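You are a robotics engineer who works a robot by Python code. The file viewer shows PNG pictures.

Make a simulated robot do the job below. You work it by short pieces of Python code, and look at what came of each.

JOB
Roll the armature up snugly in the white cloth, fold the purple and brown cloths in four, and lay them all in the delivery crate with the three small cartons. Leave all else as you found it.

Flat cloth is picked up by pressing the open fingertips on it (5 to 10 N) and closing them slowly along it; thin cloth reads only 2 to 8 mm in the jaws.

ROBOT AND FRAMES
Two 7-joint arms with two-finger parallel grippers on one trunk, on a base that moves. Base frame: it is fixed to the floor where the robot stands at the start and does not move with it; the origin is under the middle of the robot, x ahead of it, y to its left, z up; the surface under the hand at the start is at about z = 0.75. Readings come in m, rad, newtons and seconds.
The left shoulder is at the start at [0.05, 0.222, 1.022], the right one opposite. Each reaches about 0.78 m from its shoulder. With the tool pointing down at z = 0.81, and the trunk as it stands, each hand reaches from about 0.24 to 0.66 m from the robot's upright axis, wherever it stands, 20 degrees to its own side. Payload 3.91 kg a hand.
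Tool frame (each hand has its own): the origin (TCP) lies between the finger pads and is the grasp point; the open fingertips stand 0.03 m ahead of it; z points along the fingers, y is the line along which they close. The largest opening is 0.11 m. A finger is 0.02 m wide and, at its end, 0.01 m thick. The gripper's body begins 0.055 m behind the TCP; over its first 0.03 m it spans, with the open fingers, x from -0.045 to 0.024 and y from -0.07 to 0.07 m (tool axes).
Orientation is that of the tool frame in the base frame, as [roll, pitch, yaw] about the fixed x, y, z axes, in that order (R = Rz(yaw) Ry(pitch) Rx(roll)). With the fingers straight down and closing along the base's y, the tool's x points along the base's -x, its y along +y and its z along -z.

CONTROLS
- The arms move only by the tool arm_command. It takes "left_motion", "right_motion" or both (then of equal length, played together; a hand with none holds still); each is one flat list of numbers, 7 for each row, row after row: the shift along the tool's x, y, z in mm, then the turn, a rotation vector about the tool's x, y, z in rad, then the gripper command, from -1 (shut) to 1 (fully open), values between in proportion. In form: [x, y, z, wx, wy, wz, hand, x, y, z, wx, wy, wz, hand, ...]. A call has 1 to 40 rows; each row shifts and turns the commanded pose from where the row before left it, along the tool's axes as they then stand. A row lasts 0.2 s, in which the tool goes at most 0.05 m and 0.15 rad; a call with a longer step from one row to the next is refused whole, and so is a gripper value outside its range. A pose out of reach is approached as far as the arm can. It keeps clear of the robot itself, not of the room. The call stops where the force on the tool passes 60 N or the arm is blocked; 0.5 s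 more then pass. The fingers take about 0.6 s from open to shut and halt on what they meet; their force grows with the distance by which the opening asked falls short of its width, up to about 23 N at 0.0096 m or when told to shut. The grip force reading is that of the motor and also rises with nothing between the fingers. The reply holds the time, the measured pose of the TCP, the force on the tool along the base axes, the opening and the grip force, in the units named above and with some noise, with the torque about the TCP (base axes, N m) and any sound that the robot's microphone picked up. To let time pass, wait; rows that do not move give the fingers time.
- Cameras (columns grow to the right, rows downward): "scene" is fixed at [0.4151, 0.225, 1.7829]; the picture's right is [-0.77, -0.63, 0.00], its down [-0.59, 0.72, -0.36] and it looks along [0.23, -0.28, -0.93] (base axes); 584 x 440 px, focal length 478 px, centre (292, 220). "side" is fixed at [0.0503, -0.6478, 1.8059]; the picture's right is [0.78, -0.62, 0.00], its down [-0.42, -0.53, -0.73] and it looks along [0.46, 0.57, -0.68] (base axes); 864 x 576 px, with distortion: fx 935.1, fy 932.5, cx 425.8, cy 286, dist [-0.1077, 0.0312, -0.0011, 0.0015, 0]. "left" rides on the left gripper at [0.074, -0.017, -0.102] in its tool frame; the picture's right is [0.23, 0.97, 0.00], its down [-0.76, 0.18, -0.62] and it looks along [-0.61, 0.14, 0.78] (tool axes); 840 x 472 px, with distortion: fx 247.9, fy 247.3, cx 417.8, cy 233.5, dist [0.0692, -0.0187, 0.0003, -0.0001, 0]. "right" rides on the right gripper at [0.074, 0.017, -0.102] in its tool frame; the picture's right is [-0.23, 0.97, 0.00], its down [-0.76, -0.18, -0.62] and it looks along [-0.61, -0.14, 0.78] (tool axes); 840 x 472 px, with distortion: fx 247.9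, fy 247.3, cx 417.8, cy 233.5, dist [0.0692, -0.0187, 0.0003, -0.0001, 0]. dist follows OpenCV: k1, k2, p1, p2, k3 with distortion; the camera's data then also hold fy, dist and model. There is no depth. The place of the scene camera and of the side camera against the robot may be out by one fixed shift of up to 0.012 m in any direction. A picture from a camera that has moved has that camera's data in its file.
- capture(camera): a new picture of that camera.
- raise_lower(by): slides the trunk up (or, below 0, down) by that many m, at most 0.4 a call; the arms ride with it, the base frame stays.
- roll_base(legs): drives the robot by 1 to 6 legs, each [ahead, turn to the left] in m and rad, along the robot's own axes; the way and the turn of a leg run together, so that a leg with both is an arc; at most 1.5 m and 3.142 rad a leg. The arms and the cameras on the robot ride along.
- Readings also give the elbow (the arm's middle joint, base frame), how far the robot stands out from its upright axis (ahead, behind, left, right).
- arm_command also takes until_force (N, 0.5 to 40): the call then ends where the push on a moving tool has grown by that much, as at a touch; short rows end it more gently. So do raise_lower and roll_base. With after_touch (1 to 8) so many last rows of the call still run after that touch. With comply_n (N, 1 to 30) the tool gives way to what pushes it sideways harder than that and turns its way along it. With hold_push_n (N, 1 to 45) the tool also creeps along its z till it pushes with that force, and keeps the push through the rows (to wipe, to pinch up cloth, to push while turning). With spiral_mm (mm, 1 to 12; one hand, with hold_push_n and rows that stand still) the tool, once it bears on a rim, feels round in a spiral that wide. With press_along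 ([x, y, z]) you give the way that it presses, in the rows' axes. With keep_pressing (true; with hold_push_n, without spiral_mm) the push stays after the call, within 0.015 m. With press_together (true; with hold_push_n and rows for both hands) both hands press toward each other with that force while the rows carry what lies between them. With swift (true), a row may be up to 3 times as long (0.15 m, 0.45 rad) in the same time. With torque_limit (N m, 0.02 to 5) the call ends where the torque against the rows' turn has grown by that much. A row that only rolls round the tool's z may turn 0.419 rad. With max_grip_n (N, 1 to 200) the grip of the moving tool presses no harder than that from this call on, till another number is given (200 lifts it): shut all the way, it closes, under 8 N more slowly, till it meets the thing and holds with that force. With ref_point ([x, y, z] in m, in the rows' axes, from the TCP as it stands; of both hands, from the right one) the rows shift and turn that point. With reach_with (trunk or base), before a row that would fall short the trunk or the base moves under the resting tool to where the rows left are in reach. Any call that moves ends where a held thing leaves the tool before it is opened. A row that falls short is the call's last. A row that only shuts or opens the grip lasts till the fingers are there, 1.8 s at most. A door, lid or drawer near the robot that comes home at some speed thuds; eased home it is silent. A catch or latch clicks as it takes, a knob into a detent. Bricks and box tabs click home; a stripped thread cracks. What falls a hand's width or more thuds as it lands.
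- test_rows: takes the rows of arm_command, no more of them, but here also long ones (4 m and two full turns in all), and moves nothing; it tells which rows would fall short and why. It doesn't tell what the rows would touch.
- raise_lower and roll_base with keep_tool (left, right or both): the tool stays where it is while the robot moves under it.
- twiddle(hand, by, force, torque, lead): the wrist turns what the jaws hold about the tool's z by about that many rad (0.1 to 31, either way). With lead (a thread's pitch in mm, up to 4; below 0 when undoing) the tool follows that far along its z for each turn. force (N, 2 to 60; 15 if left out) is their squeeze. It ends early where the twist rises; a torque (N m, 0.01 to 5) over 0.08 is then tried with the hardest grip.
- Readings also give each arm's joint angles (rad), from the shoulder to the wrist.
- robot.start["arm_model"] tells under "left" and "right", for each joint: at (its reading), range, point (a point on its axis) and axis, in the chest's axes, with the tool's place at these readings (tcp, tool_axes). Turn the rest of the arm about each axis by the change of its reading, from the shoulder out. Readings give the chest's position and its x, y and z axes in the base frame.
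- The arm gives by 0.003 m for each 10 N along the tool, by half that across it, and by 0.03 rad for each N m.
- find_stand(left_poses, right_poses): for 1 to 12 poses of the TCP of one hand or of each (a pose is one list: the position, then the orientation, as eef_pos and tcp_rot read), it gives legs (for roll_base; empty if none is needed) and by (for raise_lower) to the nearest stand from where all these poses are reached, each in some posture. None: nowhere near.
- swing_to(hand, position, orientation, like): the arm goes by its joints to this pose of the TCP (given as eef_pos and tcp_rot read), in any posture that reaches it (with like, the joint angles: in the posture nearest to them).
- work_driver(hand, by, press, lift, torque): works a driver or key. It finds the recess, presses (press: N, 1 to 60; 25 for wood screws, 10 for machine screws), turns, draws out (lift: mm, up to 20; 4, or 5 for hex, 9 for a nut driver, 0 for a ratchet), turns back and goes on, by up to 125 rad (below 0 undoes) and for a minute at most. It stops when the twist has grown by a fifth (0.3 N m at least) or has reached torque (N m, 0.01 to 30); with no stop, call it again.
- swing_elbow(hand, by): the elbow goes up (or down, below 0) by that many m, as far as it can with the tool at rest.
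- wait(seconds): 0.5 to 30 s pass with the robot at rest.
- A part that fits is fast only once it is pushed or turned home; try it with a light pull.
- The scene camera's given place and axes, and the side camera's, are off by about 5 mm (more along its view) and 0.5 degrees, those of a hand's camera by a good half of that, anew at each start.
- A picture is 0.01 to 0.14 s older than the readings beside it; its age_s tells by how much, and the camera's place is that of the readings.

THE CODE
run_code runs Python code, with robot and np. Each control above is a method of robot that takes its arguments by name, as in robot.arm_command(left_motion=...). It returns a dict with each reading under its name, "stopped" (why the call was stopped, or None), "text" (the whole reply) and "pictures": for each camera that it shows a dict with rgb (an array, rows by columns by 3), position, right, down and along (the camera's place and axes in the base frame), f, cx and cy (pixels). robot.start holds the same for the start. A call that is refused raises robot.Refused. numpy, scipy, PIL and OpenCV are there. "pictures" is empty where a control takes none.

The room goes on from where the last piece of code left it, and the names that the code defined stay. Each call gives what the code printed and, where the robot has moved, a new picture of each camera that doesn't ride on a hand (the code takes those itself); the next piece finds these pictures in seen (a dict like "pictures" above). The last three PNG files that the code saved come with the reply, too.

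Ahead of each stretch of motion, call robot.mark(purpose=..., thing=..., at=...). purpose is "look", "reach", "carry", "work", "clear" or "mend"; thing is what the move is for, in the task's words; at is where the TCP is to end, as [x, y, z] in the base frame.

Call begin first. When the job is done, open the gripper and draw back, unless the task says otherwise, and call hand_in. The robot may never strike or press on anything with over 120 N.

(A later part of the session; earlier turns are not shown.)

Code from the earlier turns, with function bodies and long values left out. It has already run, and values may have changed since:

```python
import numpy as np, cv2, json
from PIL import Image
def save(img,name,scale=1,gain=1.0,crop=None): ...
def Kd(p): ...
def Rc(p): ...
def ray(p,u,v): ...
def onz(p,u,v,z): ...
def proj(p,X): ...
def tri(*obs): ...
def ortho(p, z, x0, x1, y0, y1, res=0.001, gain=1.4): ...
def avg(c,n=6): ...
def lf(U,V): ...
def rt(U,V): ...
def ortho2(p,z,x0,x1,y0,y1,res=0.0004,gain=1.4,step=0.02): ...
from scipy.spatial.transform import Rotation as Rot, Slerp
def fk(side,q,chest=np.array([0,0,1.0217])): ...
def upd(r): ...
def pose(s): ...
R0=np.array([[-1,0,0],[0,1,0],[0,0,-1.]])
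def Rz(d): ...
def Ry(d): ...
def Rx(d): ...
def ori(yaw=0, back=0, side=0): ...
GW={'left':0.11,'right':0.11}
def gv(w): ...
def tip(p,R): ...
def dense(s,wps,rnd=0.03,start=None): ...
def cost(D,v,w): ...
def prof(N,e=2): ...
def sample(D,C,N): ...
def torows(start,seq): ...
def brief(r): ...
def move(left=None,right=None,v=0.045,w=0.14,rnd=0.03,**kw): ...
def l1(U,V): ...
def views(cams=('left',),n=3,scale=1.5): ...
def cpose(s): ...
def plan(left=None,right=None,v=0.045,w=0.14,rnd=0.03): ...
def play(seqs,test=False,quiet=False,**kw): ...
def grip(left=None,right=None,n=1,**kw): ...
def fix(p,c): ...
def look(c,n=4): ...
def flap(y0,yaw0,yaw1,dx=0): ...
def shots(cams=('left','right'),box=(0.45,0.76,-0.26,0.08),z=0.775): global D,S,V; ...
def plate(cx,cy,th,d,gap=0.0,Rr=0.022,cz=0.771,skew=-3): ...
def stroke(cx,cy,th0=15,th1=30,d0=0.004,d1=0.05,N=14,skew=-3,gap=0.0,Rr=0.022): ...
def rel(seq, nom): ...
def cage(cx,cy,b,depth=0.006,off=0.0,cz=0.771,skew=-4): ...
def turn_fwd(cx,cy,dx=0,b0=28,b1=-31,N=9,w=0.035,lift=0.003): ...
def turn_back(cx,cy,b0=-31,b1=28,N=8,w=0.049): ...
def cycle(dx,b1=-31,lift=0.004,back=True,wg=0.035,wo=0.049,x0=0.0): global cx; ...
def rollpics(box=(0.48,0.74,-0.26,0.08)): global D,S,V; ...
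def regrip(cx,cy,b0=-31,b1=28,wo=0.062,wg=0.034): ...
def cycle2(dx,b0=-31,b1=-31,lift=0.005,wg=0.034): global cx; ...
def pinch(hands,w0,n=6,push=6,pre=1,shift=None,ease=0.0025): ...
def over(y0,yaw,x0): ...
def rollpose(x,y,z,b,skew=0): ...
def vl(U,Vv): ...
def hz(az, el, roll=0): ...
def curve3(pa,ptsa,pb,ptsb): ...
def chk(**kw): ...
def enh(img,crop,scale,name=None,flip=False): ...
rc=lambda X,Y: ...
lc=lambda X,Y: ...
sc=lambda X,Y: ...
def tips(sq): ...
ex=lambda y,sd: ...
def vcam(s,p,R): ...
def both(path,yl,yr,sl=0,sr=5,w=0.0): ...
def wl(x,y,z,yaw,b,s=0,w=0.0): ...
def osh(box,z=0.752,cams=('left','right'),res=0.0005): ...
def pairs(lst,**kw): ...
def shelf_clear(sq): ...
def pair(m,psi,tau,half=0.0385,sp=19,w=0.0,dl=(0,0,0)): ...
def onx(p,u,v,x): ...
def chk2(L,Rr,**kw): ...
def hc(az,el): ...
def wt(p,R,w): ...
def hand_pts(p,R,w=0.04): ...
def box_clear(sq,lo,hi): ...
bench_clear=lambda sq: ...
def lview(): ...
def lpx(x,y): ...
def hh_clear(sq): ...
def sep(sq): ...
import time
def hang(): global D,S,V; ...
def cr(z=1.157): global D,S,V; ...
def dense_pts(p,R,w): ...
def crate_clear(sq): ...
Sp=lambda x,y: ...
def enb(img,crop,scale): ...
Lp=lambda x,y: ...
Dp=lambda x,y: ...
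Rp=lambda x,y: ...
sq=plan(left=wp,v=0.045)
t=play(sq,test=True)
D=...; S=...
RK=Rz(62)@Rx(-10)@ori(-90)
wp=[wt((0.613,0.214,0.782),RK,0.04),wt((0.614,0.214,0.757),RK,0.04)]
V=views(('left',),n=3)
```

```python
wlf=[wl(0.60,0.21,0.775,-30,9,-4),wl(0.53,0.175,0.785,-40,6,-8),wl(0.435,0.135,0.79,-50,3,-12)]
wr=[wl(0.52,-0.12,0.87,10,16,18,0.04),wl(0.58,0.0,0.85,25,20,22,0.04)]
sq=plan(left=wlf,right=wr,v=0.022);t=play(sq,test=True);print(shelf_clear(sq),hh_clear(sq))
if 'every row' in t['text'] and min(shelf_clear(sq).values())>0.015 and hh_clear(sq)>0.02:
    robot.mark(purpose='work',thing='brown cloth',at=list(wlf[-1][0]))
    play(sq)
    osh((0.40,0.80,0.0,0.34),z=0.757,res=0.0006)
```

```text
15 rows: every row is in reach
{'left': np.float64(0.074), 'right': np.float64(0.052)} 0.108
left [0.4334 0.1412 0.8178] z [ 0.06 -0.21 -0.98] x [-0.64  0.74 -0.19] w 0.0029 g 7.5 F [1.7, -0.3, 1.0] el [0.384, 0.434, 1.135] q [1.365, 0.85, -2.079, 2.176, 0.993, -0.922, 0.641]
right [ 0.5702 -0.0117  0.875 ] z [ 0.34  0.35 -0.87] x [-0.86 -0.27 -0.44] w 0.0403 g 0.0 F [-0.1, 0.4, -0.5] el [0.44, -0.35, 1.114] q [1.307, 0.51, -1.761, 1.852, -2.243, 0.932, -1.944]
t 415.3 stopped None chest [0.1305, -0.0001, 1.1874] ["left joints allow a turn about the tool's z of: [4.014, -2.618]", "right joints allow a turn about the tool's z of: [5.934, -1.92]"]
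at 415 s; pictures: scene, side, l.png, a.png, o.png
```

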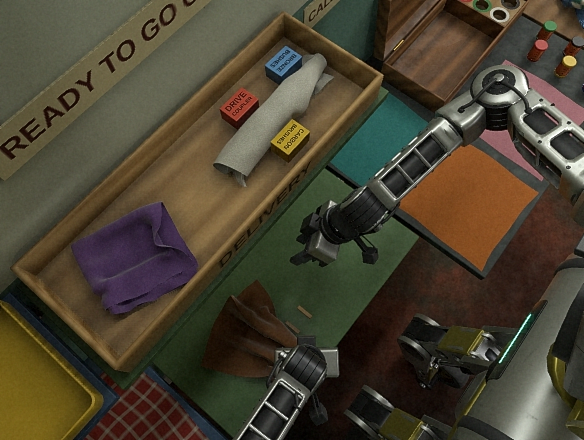

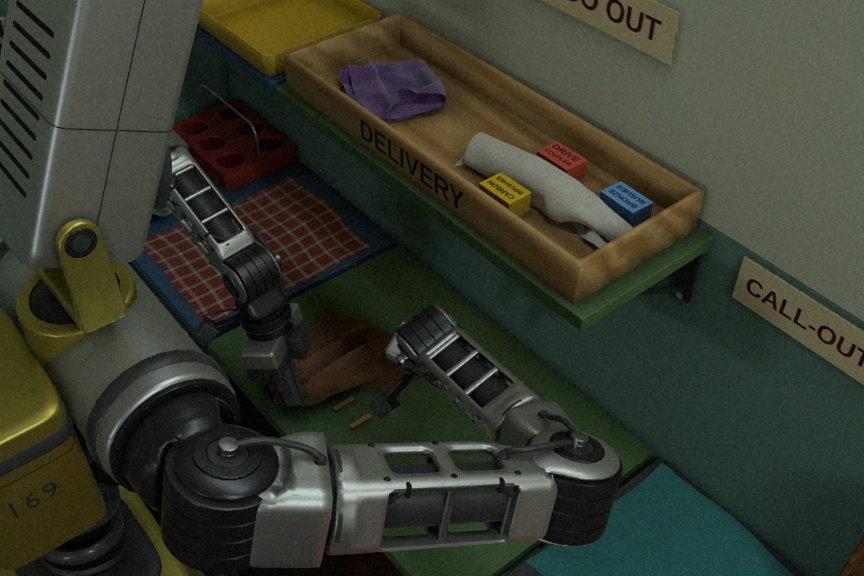

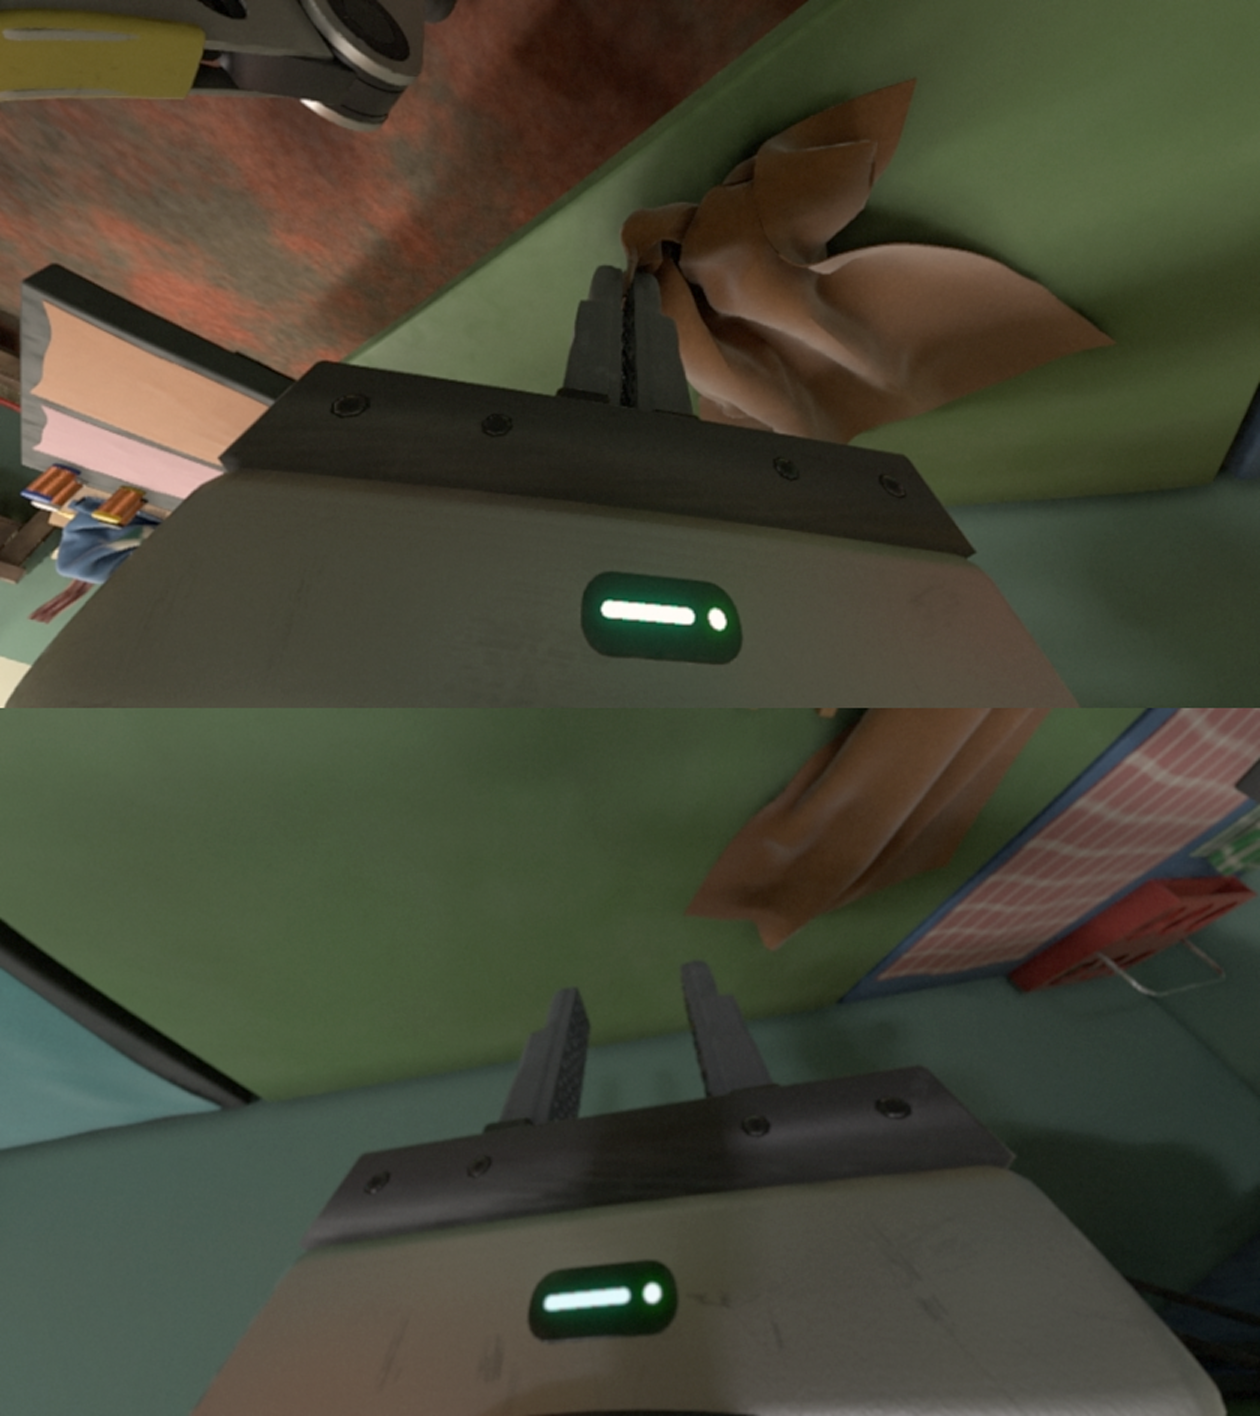

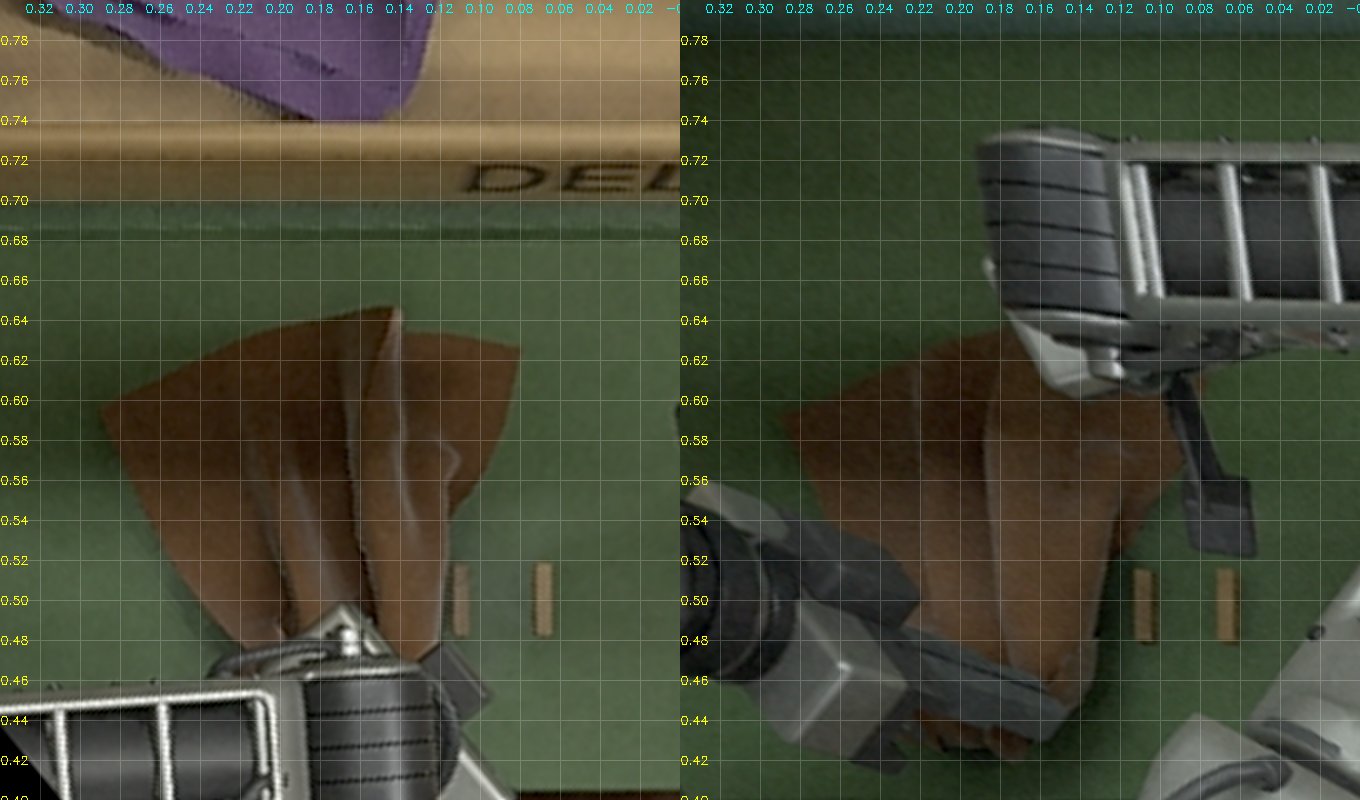

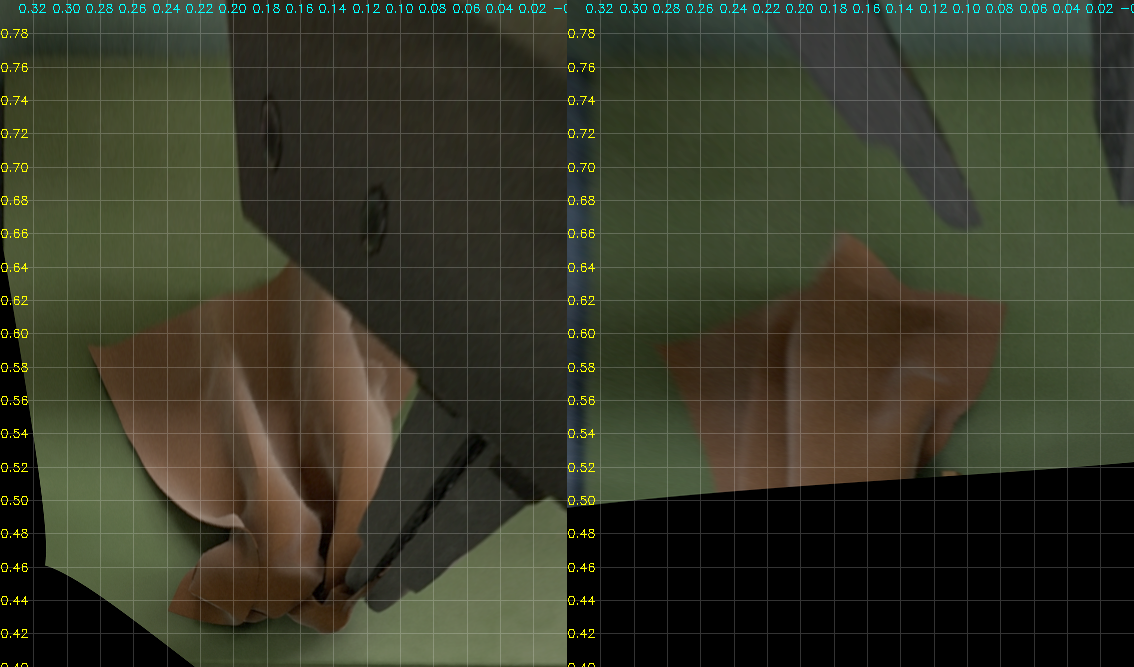

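```python
for yaw,b in((38,15),(38,22),(45,18),(30,18)):
    RK2=Rz(yaw)@Ry(-b)@R0
    wr=[wt((0.598,0.085,0.80),RK2,0.04),wt((0.606,0.102,0.757),RK2,0.04)]
    sq=plan(right=wr,v=0.025);print(yaw,b,chk(right=wr)[:200],shelf_clear(sq),hh_clear(sq))
```

```text
38 15 6 rows: every row is in reach {'right': np.float64(0.048)} 0.041
38 22 6 rows: every row is in reach {'right': np.float64(0.052)} 0.048
45 18 6 rows: every row is in reach {'right': np.float64(0.05)} 0.048
30 18 6 rows: every row is in reach {'right': np.float64(0.051)} 0.031
at 415 s; pictures: scene, side
```

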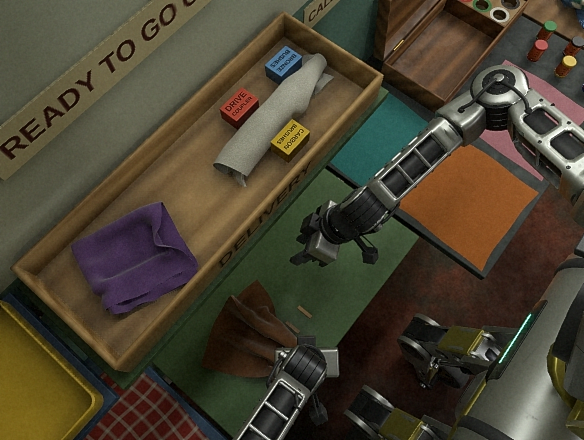

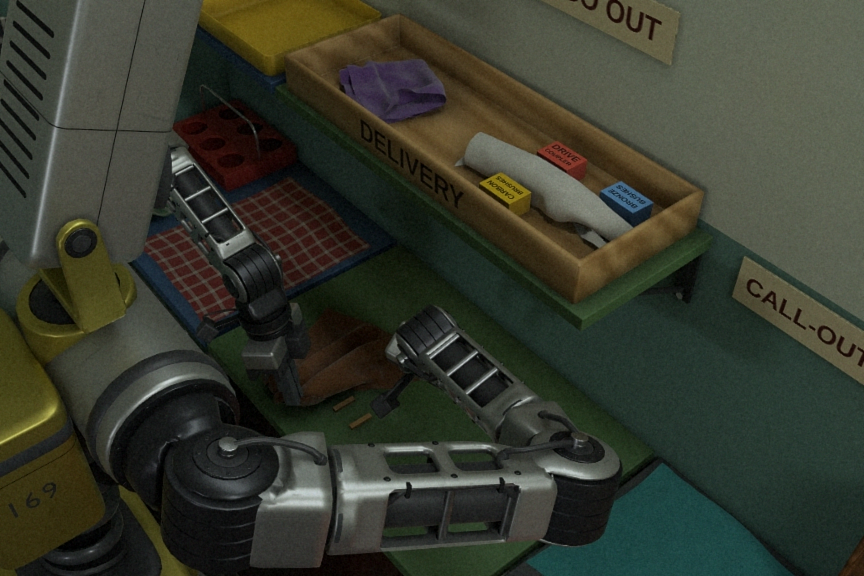

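```python
RK2=Rz(38)@Ry(-15)@R0
wr=[wt((0.596,0.082,0.805),RK2,0.04),wt((0.605,0.101,0.778),RK2,0.04)]
robot.mark(purpose='reach',thing='brown cloth corner',at=list(wr[-1][0]))
move(right=wr,v=0.025)
V=views(('right',),n=3);Image.fromarray(enb(V['right']['rgb'],(250,20,650,300),3.2)).save('l.png')
Image.fromarray(ortho2(V['right'],0.753,0.53,0.68,0.04,0.19,0.0002)).save('o.png')
p,R=pose('right');print(p+0.03*R[:,2]+0.025*R[:,1],p+0.03*R[:,2]-0.025*R[:,1])
```

```text
left [0.4331 0.141  0.8178] z [ 0.06 -0.21 -0.98] x [-0.64  0.74 -0.19] w 0.0029 g 7.9 F [1.7, -0.7, 1.4] el [0.384, 0.434, 1.135] q [1.365, 0.85, -2.079, 2.176, 0.993, -0.922, 0.641]
right [0.599  0.0946 0.8066] z [ 0.2   0.16 -0.97] x [-0.77 -0.59 -0.26] w 0.0403 g 0.1 F [-1.1, -1.4, -2.2] el [0.461, -0.187, 1.092] q [1.26, -0.054, -1.836, 1.134, -1.929, 1.012, -2.459]
t 417.4 stopped None chest [0.1304, -0.0001, 1.1874] ["right joints allow a turn about the tool's z of: [5.934, -0.524]"]
[0.5897668  0.11923883 0.77774387] [0.62026516 0.07961842 0.77747364]
at 417 s; pictures: scene, side, l.png, o.png
```

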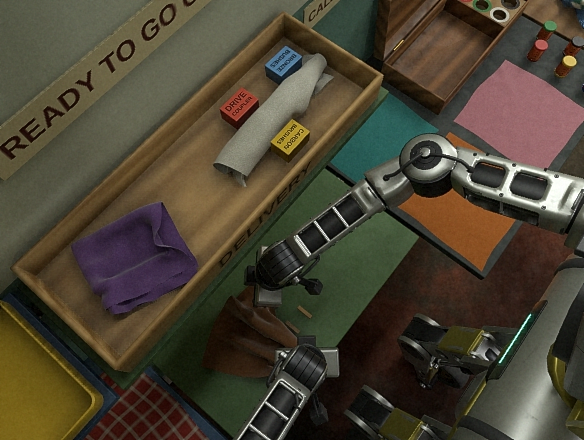

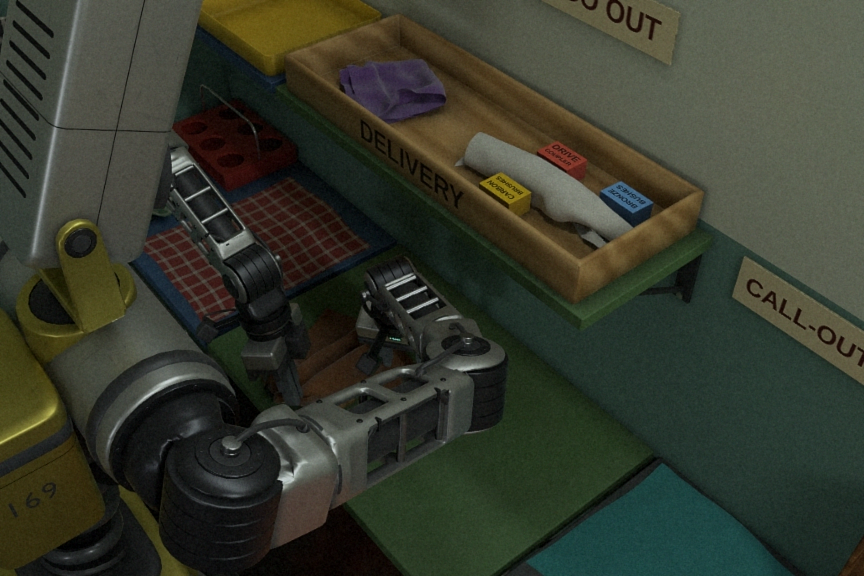

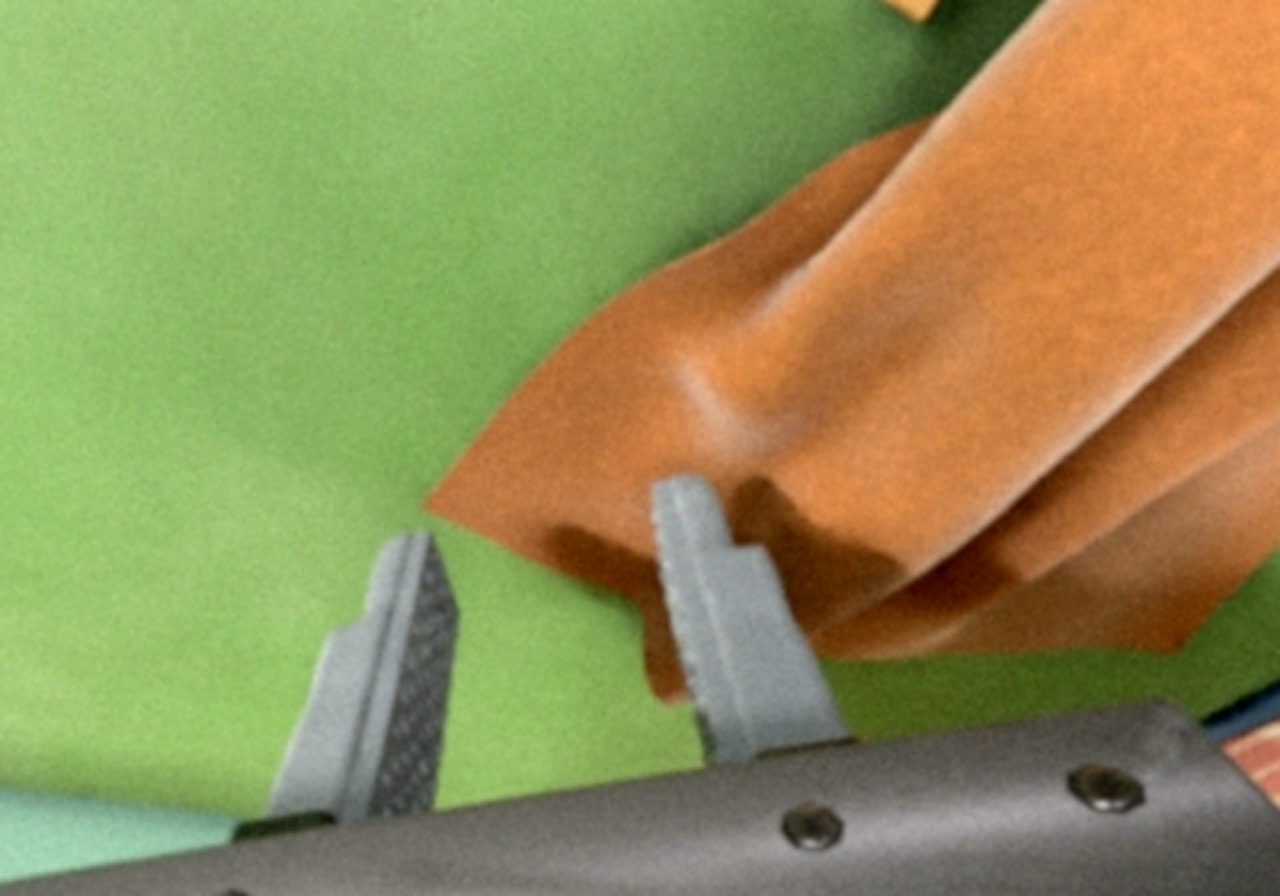

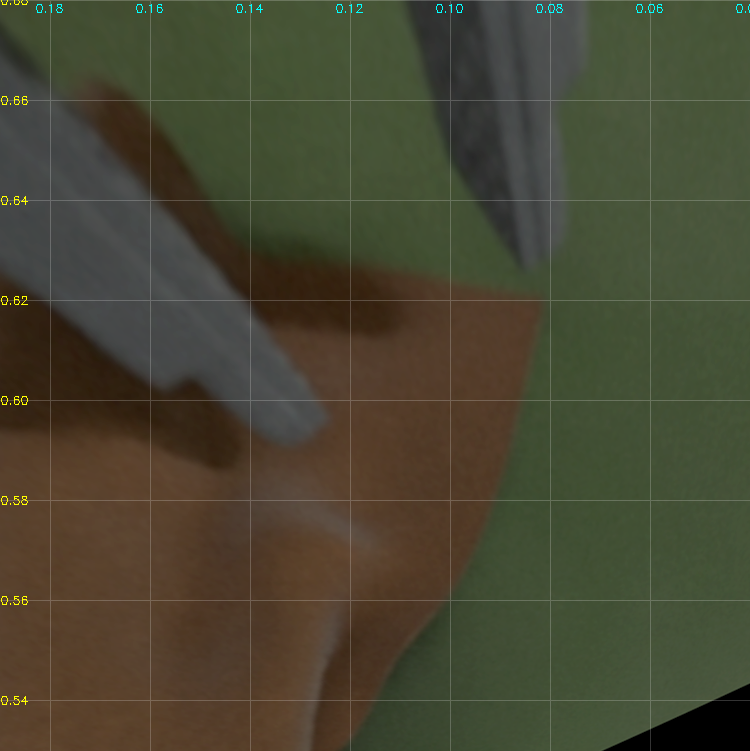

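```python
RK2=Rz(38)@Ry(-12)@R0
wr=[wt((0.603,0.110,0.757),RK2,0.04)]
print(chk(right=wr),hh_clear(plan(right=wr)))
robot.mark(purpose='reach',thing='brown cloth corner',at=list(wr[-1][0]))
move(right=wr,v=0.012,quiet=True)
r=pinch(['right'],0.04,n=6,push=6)
V=views(('right',),n=3);Image.fromarray(enb(V['right']['rgb'],(250,20,650,300),3.2)).save('l.png')
```

```text
1 rows: every row is in reach 0.03
left [0.4328 0.141  0.8179] z [ 0.06 -0.21 -0.98] x [-0.64  0.74 -0.19] w 0.0029 g 7.8 F [1.7, -0.6, 1.3] el [0.384, 0.434, 1.135] q [1.365, 0.85, -2.079, 2.176, 0.993, -0.922, 0.641]
right [0.6002 0.106  0.7825] z [ 0.16  0.13 -0.98] x [-0.78 -0.6  -0.21] w 0.0 g 8.4 F [-0.8, 1.5, 4.8] el [0.45, -0.158, 1.077] q [1.201, -0.152, -1.838, 0.942, -1.876, 1.012, -2.564]
t 431.0 stopped None chest [0.13, -0.0001, 1.1874] ["right joints allow a turn about the tool's z of: [5.934, -0.349]"]
left [0.433  0.1411 0.8179] z [ 0.06 -0.21 -0.98] x [-0.64  0.74 -0.19] w 0.0029 g 7.3 F [1.7, -0.7, 1.3] el [0.384, 0.434, 1.135] q [1.365, 0.85, -2.079, 2.178, 0.993, -0.922, 0.641]
right [0.5999 0.1056 0.7825] z [ 0.16  0.13 -0.98] x [-0.78 -0.6  -0.21] w 0.0 g 8.5 F [-2.8, 2.0, 0.6] el [0.45, -0.159, 1.077] q [1.203, -0.15, -1.84, 0.946, -1.876, 1.014, -2.564]
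t 431.9 stopped None chest [0.1302, -0.0, 1.1874] ["right joints allow a turn about the tool's z of: [5.934, -0.349]"]
at 432 s; pictures: scene, side, l.png
```

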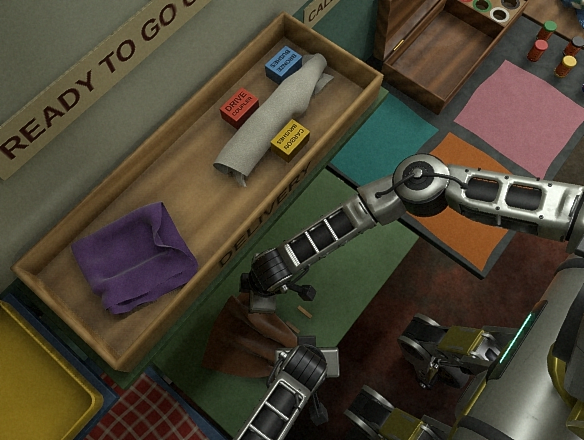

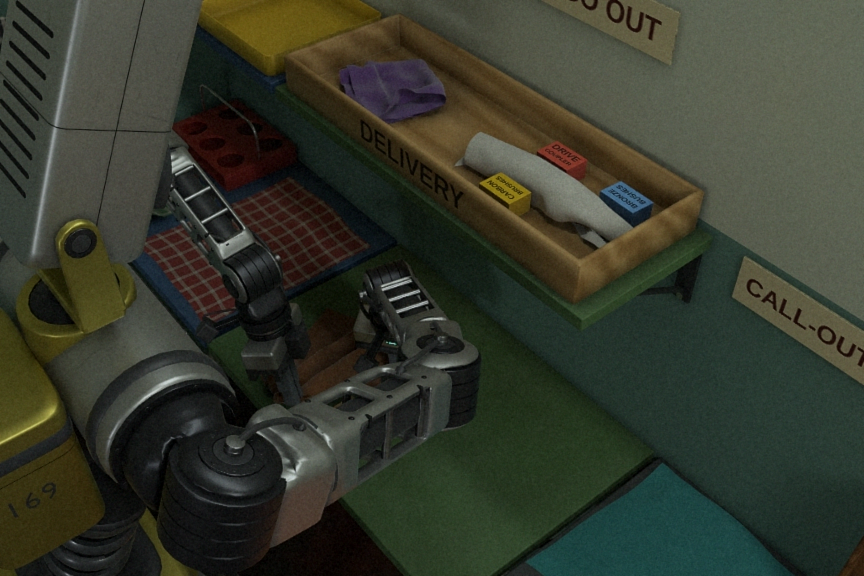

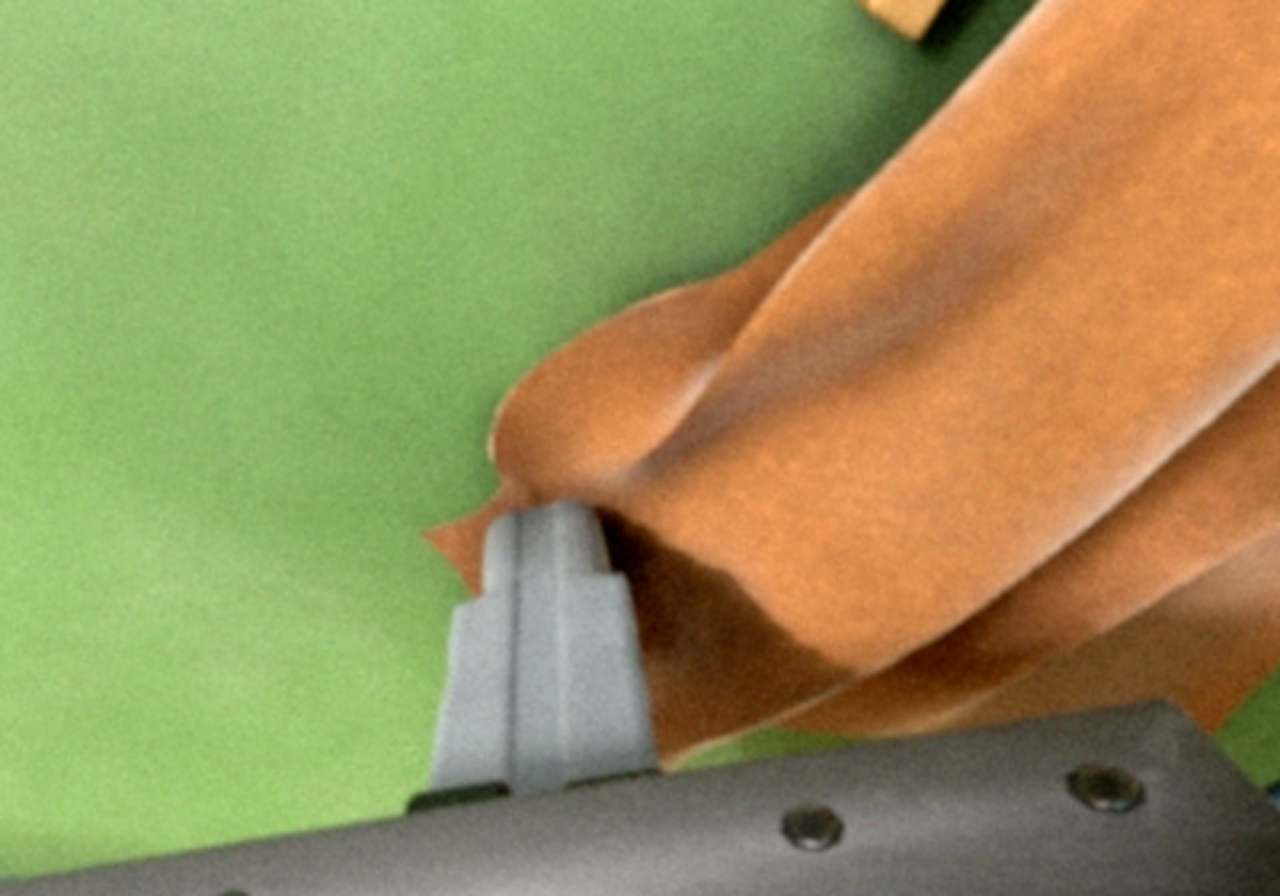

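```python
RK2=Rz(38)@Ry(-5)@R0
wr=[wt((0.604,0.108,0.765),Rz(38)@Ry(-10)@R0,0.0),wt((0.604,0.104,0.779),RK2,0.046)]
print(chk(right=wr),hh_clear(plan(right=wr)),shelf_clear(plan(right=wr)))
robot.mark(purpose='mend',thing='brown cloth corner',at=list(wr[-1][0]))
move(right=wr,v=0.009,rnd=0.004)
V=views(('right',),n=3);Image.fromarray(enb(V['right']['rgb'],(250,20,650,300),3.2)).save('l.png')
Image.fromarray(ortho2(V['right'],0.753,0.53,0.68,0.04,0.19,0.0002)).save('o.png')
```

```text
1 rows: every row is in reach 0.032 {'right': np.float64(0.067)}
left [0.4331 0.1411 0.8178] z [ 0.06 -0.21 -0.98] x [-0.64  0.74 -0.19] w 0.0029 g 7.2 F [1.8, -0.8, 1.3] el [0.384, 0.434, 1.135] q [1.365, 0.85, -2.079, 2.178, 0.993, -0.922, 0.641]
right [0.6015 0.1024 0.8077] z [ 0.07  0.05 -1.  ] x [-0.78 -0.62 -0.08] w 0.0458 g 0.1 F [-1.1, -1.1, -1.3] el [0.451, -0.143, 1.091] q [1.246, -0.202, -1.796, 0.855, -1.761, 1.173, -2.677]
t 433.4 stopped None chest [0.1304, -0.0, 1.1874] ["right joints allow a turn about the tool's z of: [5.76, -0.349]"]
at 433 s; pictures: scene, side, l.png, o.png
```

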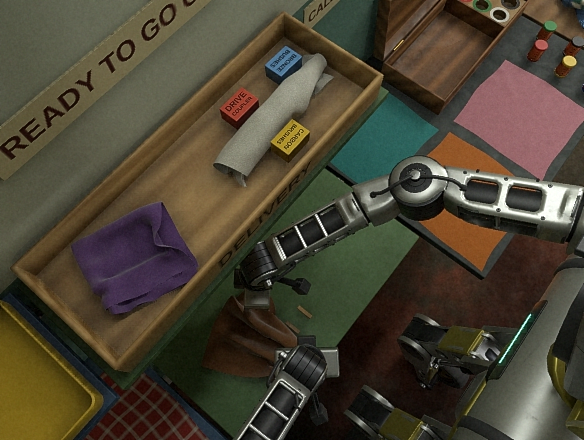

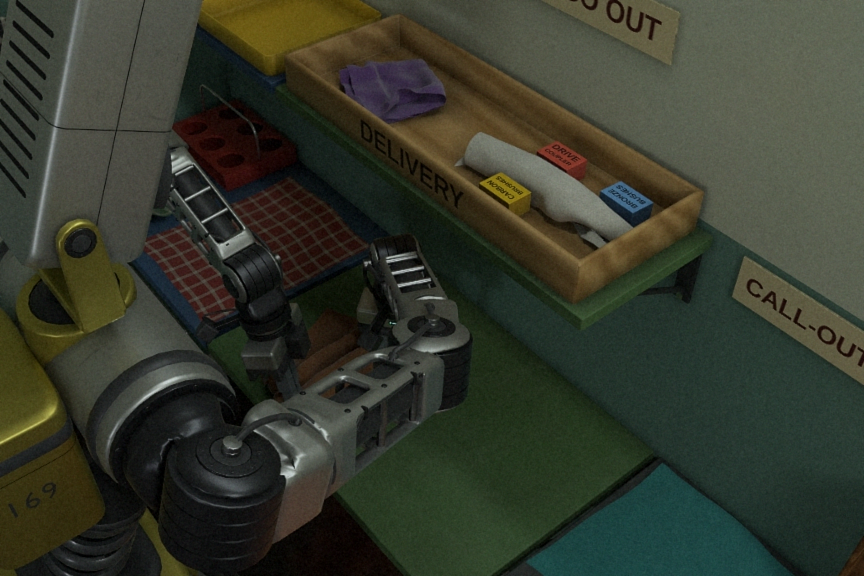

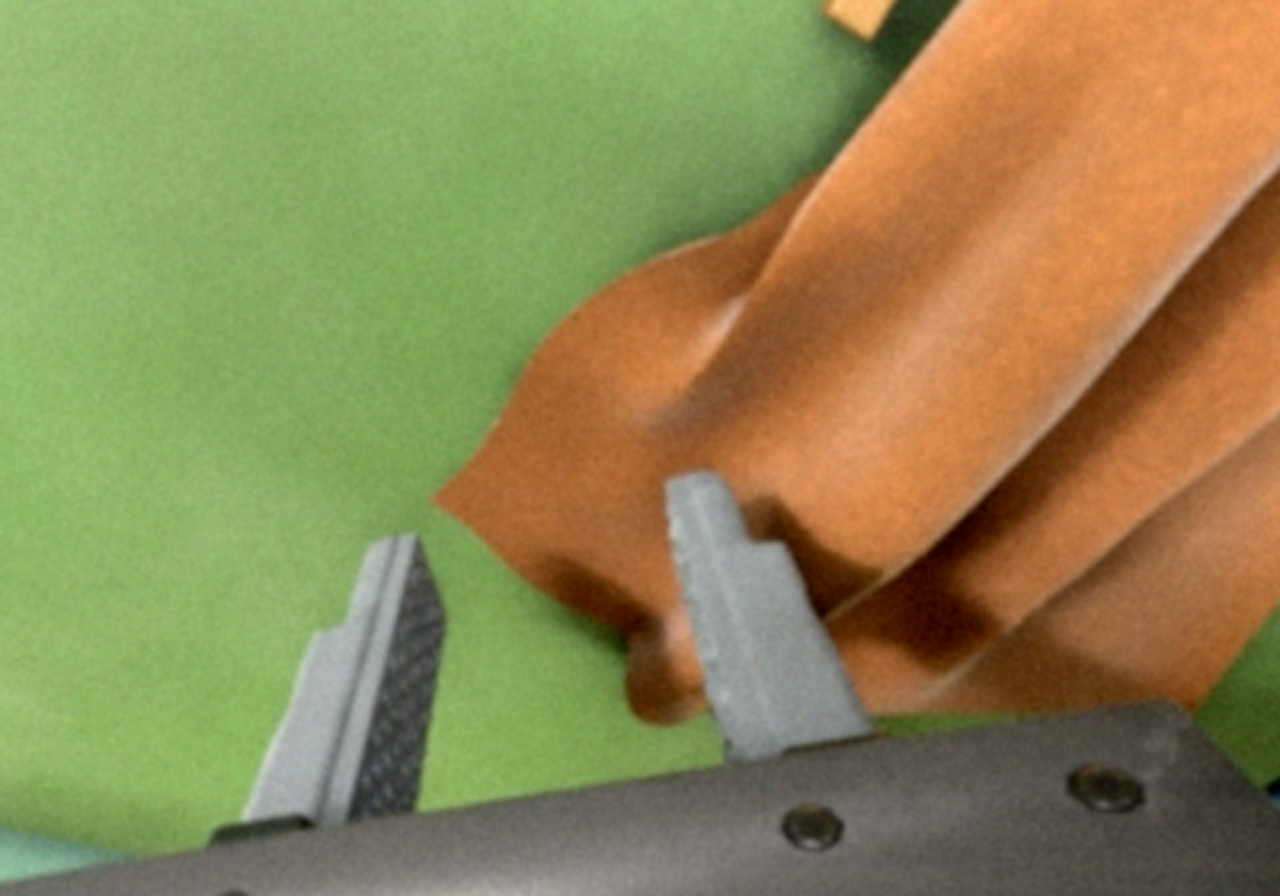

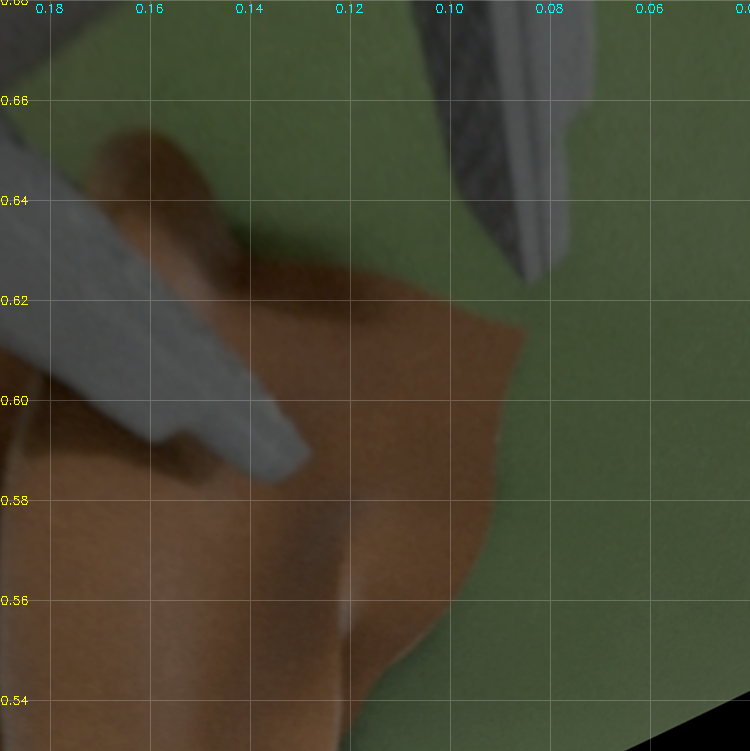

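```python
RK2=Rz(38)@Ry(-3)@R0
wr=[wt((0.594,0.116,0.772),RK2,0.048),wt((0.592,0.119,0.756),RK2,0.048)]
c=chk(right=wr);print(c,hh_clear(plan(right=wr)))
if 'every row' in c and hh_clear(plan(right=wr))>0.012:
    robot.mark(purpose='mend',thing='brown cloth corner',at=list(wr[-1][0]))
    move(right=wr,v=0.012,rnd=0.005,quiet=True)
    r=pinch(['right'],0.048,n=7,push=8,pre=2)
    V=views(('right',),n=3);Image.fromarray(enb(V['right']['rgb'],(250,20,650,300),3.2)).save('l.png')
```

```text
1 rows: every row is in reach 0.02
left [0.4331 0.1409 0.8179] z [ 0.06 -0.21 -0.98] x [-0.64  0.74 -0.19] w 0.0029 g 7.1 F [2.9, -2.1, -0.2] el [0.384, 0.434, 1.135] q [1.365, 0.85, -2.079, 2.176, 0.991, -0.922, 0.641]
right [0.5912 0.1194 0.7814] z [ 0.04  0.03 -1.  ] x [-0.79 -0.62 -0.05] w 0.002 g 17.3 F [-2.6, -2.2, 8.9] el [0.432, -0.108, 1.076] q [1.171, -0.328, -1.813, 0.646, -1.751, 1.166, -2.749]
t 438.7 stopped None chest [0.1298, -0.0003, 1.1874] ["right joints allow a turn about the tool's z of: [5.76, -0.175]"]
left [0.433  0.141  0.8179] z [ 0.06 -0.21 -0.98] x [-0.64  0.74 -0.19] w 0.0029 g 7.3 F [2.6, -1.4, -0.8] el [0.384, 0.434, 1.135] q [1.365, 0.85, -2.079, 2.178, 0.991, -0.922, 0.641]
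right [0.5907 0.1197 0.7815] z [ 0.04  0.03 -1.  ] x [-0.79 -0.62 -0.05] w 0.002 g 17.1 F [-1.9, -1.5, 4.1] el [0.433, -0.109, 1.076] q [1.171, -0.326, -1.813, 0.653, -1.751, 1.164, -2.745]
t 439.4 stopped None chest [0.1301, -0.0001, 1.1874] ["right joints allow a turn about the tool's z of: [5.76, -0.175]"]
at 439 s; pictures: scene, side, l.png
```

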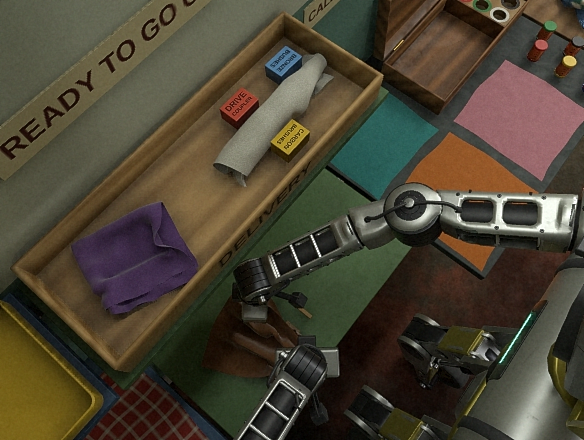

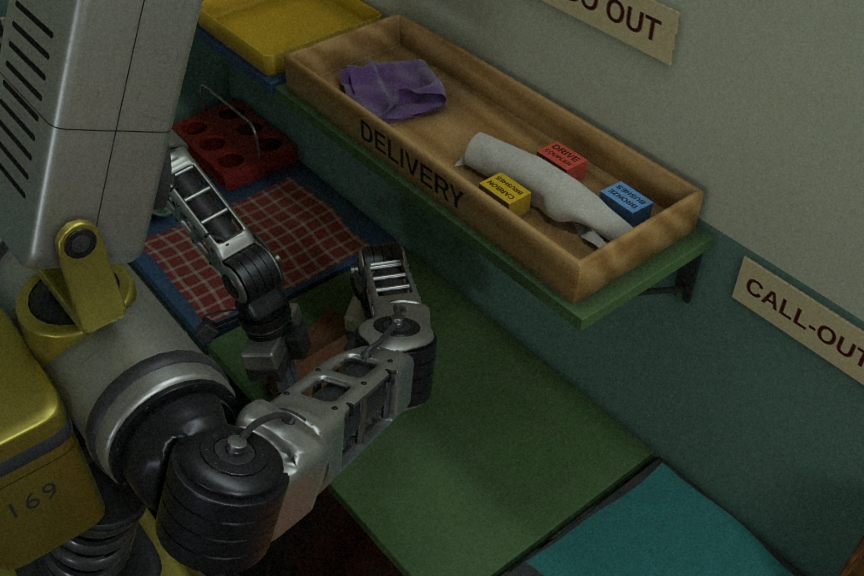

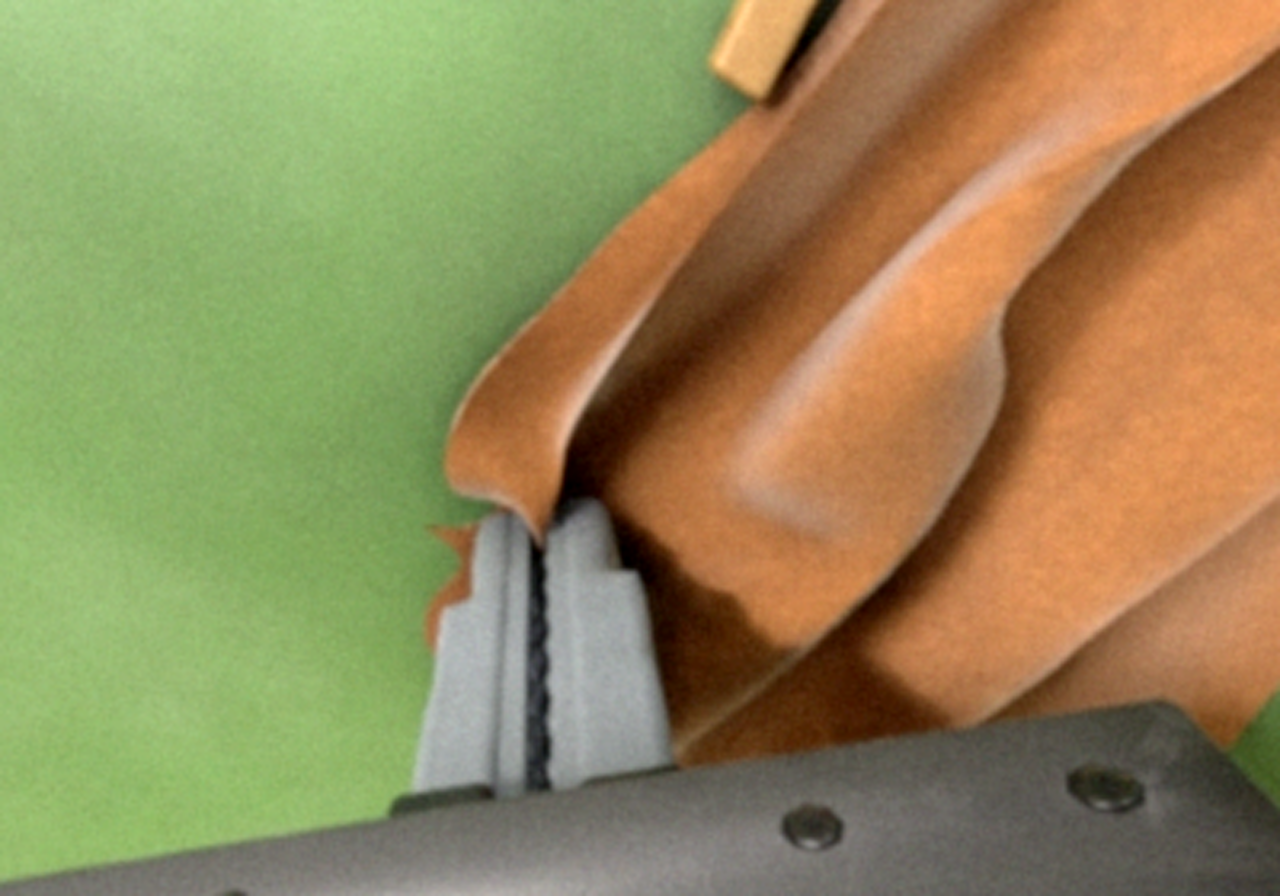

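```python
wlf=[wl(0.435,0.135,0.805,-55,2,-14),wl(0.435,0.125,0.84,-70,0,-15),wl(0.44,0.075,0.905,-92,0,-14),wl(0.44,0.022,0.98,-105,0,-14)]
wr=[wl(0.588,0.10,0.775,34,5,5),wl(0.555,0.02,0.83,5,10,10),wl(0.49,-0.08,0.905,-45,6,8),wl(0.44,-0.148,0.98,-88,0,3)]
def sync(wl_,wr_,v=0.03,w=0.13,rnd=0.02):
    # both hands pass their waypoints together
    out={'left':[],'right':[]};P={};
    for s,wp in(('left',wl_),('right',wr_)):
        p,R=cpose(s);P[s]=[(p,R,GW[s])]+wp
    c=[max(max(np.linalg.norm(P[s][i+1][0]-P[s][i][0])/v,Rot.from_matrix(P[s][i][1].T@P[s][i+1][1]).magnitude()/w) for s in P) for i in range(len(wl_))]
    C=np.r_[0,np.cumsum(c)];N=1
    while prof(N)[1]<C[-1]:N+=1
    from scipy.interpolate import PchipInterpolator as PI
    for s in P:
        Q=np.array([Rot.from_matrix(x[1]).as_quat() for x in P[s]])
        for i in range(1,len(Q)):
            if Q[i]@Q[i-1]<0:Q[i]*=-1
        f=PI(C,np.c_[[x[0] for x in P[s]],Q,[x[2] for x in P[s]]])
        for u in prof(N)[0]*C[-1]:
            a=f(min(u,C[-1]));out[s].append((a[:3],Rot.from_quat(a[3:7]).as_matrix(),float(a[7])))
    return out
sq=sync(wlf,wr,v=0.025,w=0.125)
t=play(sq,test=True);print(shelf_clear(sq),hh_clear(sq),sep(sq))
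print(max(np.linalg.norm(np.array(torows(cpose(s),sq[s])).reshape(-1,7)[:,3:6],axis=1).max() for s in sq))
```

```text
21 rows: every row is in reach
{'left': np.float64(0.06), 'right': np.float64(0.04)} 0.02 [0.161 0.16  0.158 0.157 0.157 0.159 0.161 0.162 0.162 0.162 0.162 0.162
 0.162 0.163 0.165 0.166 0.168 0.169 0.17  0.17  0.17 ]
0.1341926689261629
at 439 s; pictures: scene, side
```

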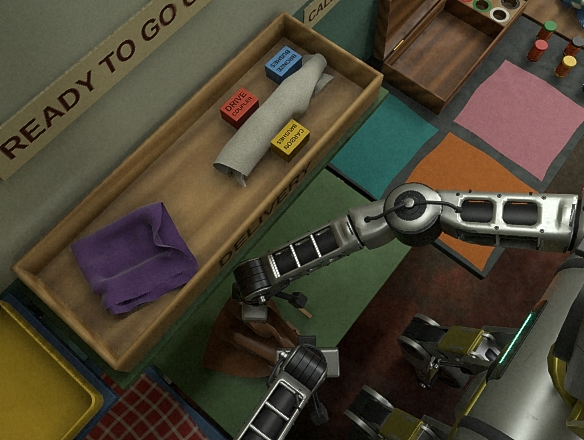

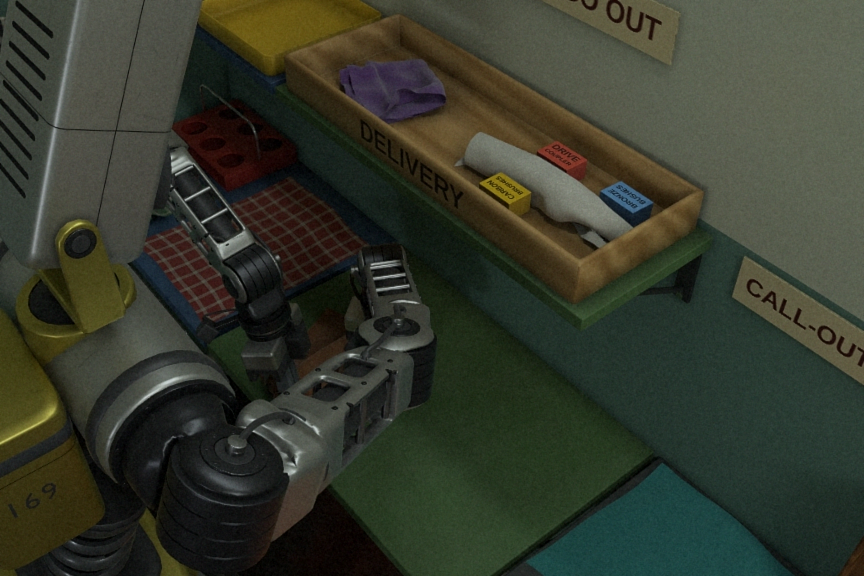

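```python
robot.mark(purpose='work',thing='brown cloth',at=list(wlf[-1][0]))
play(sq);time.sleep(2)
def hangb():
    global V,S,D
    V=views(('left','right'),n=1);S=look('scene',2);D=look('side',3)
    save(np.vstack([V[c]['rgb'][0:300,200:760] for c in('left','right')]),'l.png',2.0,1.6)
    a=enb(S['rgb'],(310,180,460,320),5);b=enb(D['rgb'],(280,320,520,530),10/3)
    Image.fromarray(np.hstack([a,b])).save('a.png')
hangb()
```

```text
left [0.4394 0.0276 1.0086] z [ 0.   -0.24 -0.97] x [ 0.26  0.94 -0.23] w 0.0026 g 7.1 F [-2.5, -1.3, -0.8] el [0.439, 0.357, 1.249] q [1.822, 0.534, -1.796, 2.213, 1.667, -1.122, -0.182]
right [ 0.4406 -0.1523  1.0073] z [ 0.    0.06 -1.  ] x [-0.04  1.    0.06] w 0.0017 g 17.1 F [-2.4, 2.3, -3.5] el [0.379, -0.445, 1.174] q [1.494, 0.909, -1.447, 2.335, -1.555, 1.59, -0.183]
t 444.1 stopped None chest [0.1305, 0.0001, 1.1873] ["left joints allow a turn about the tool's z of: [2.793, -4.014]", "right joints allow a turn about the tool's z of: [3.142, -2.793]"]
at 446 s; pictures: scene, side, l.png, a.png
```

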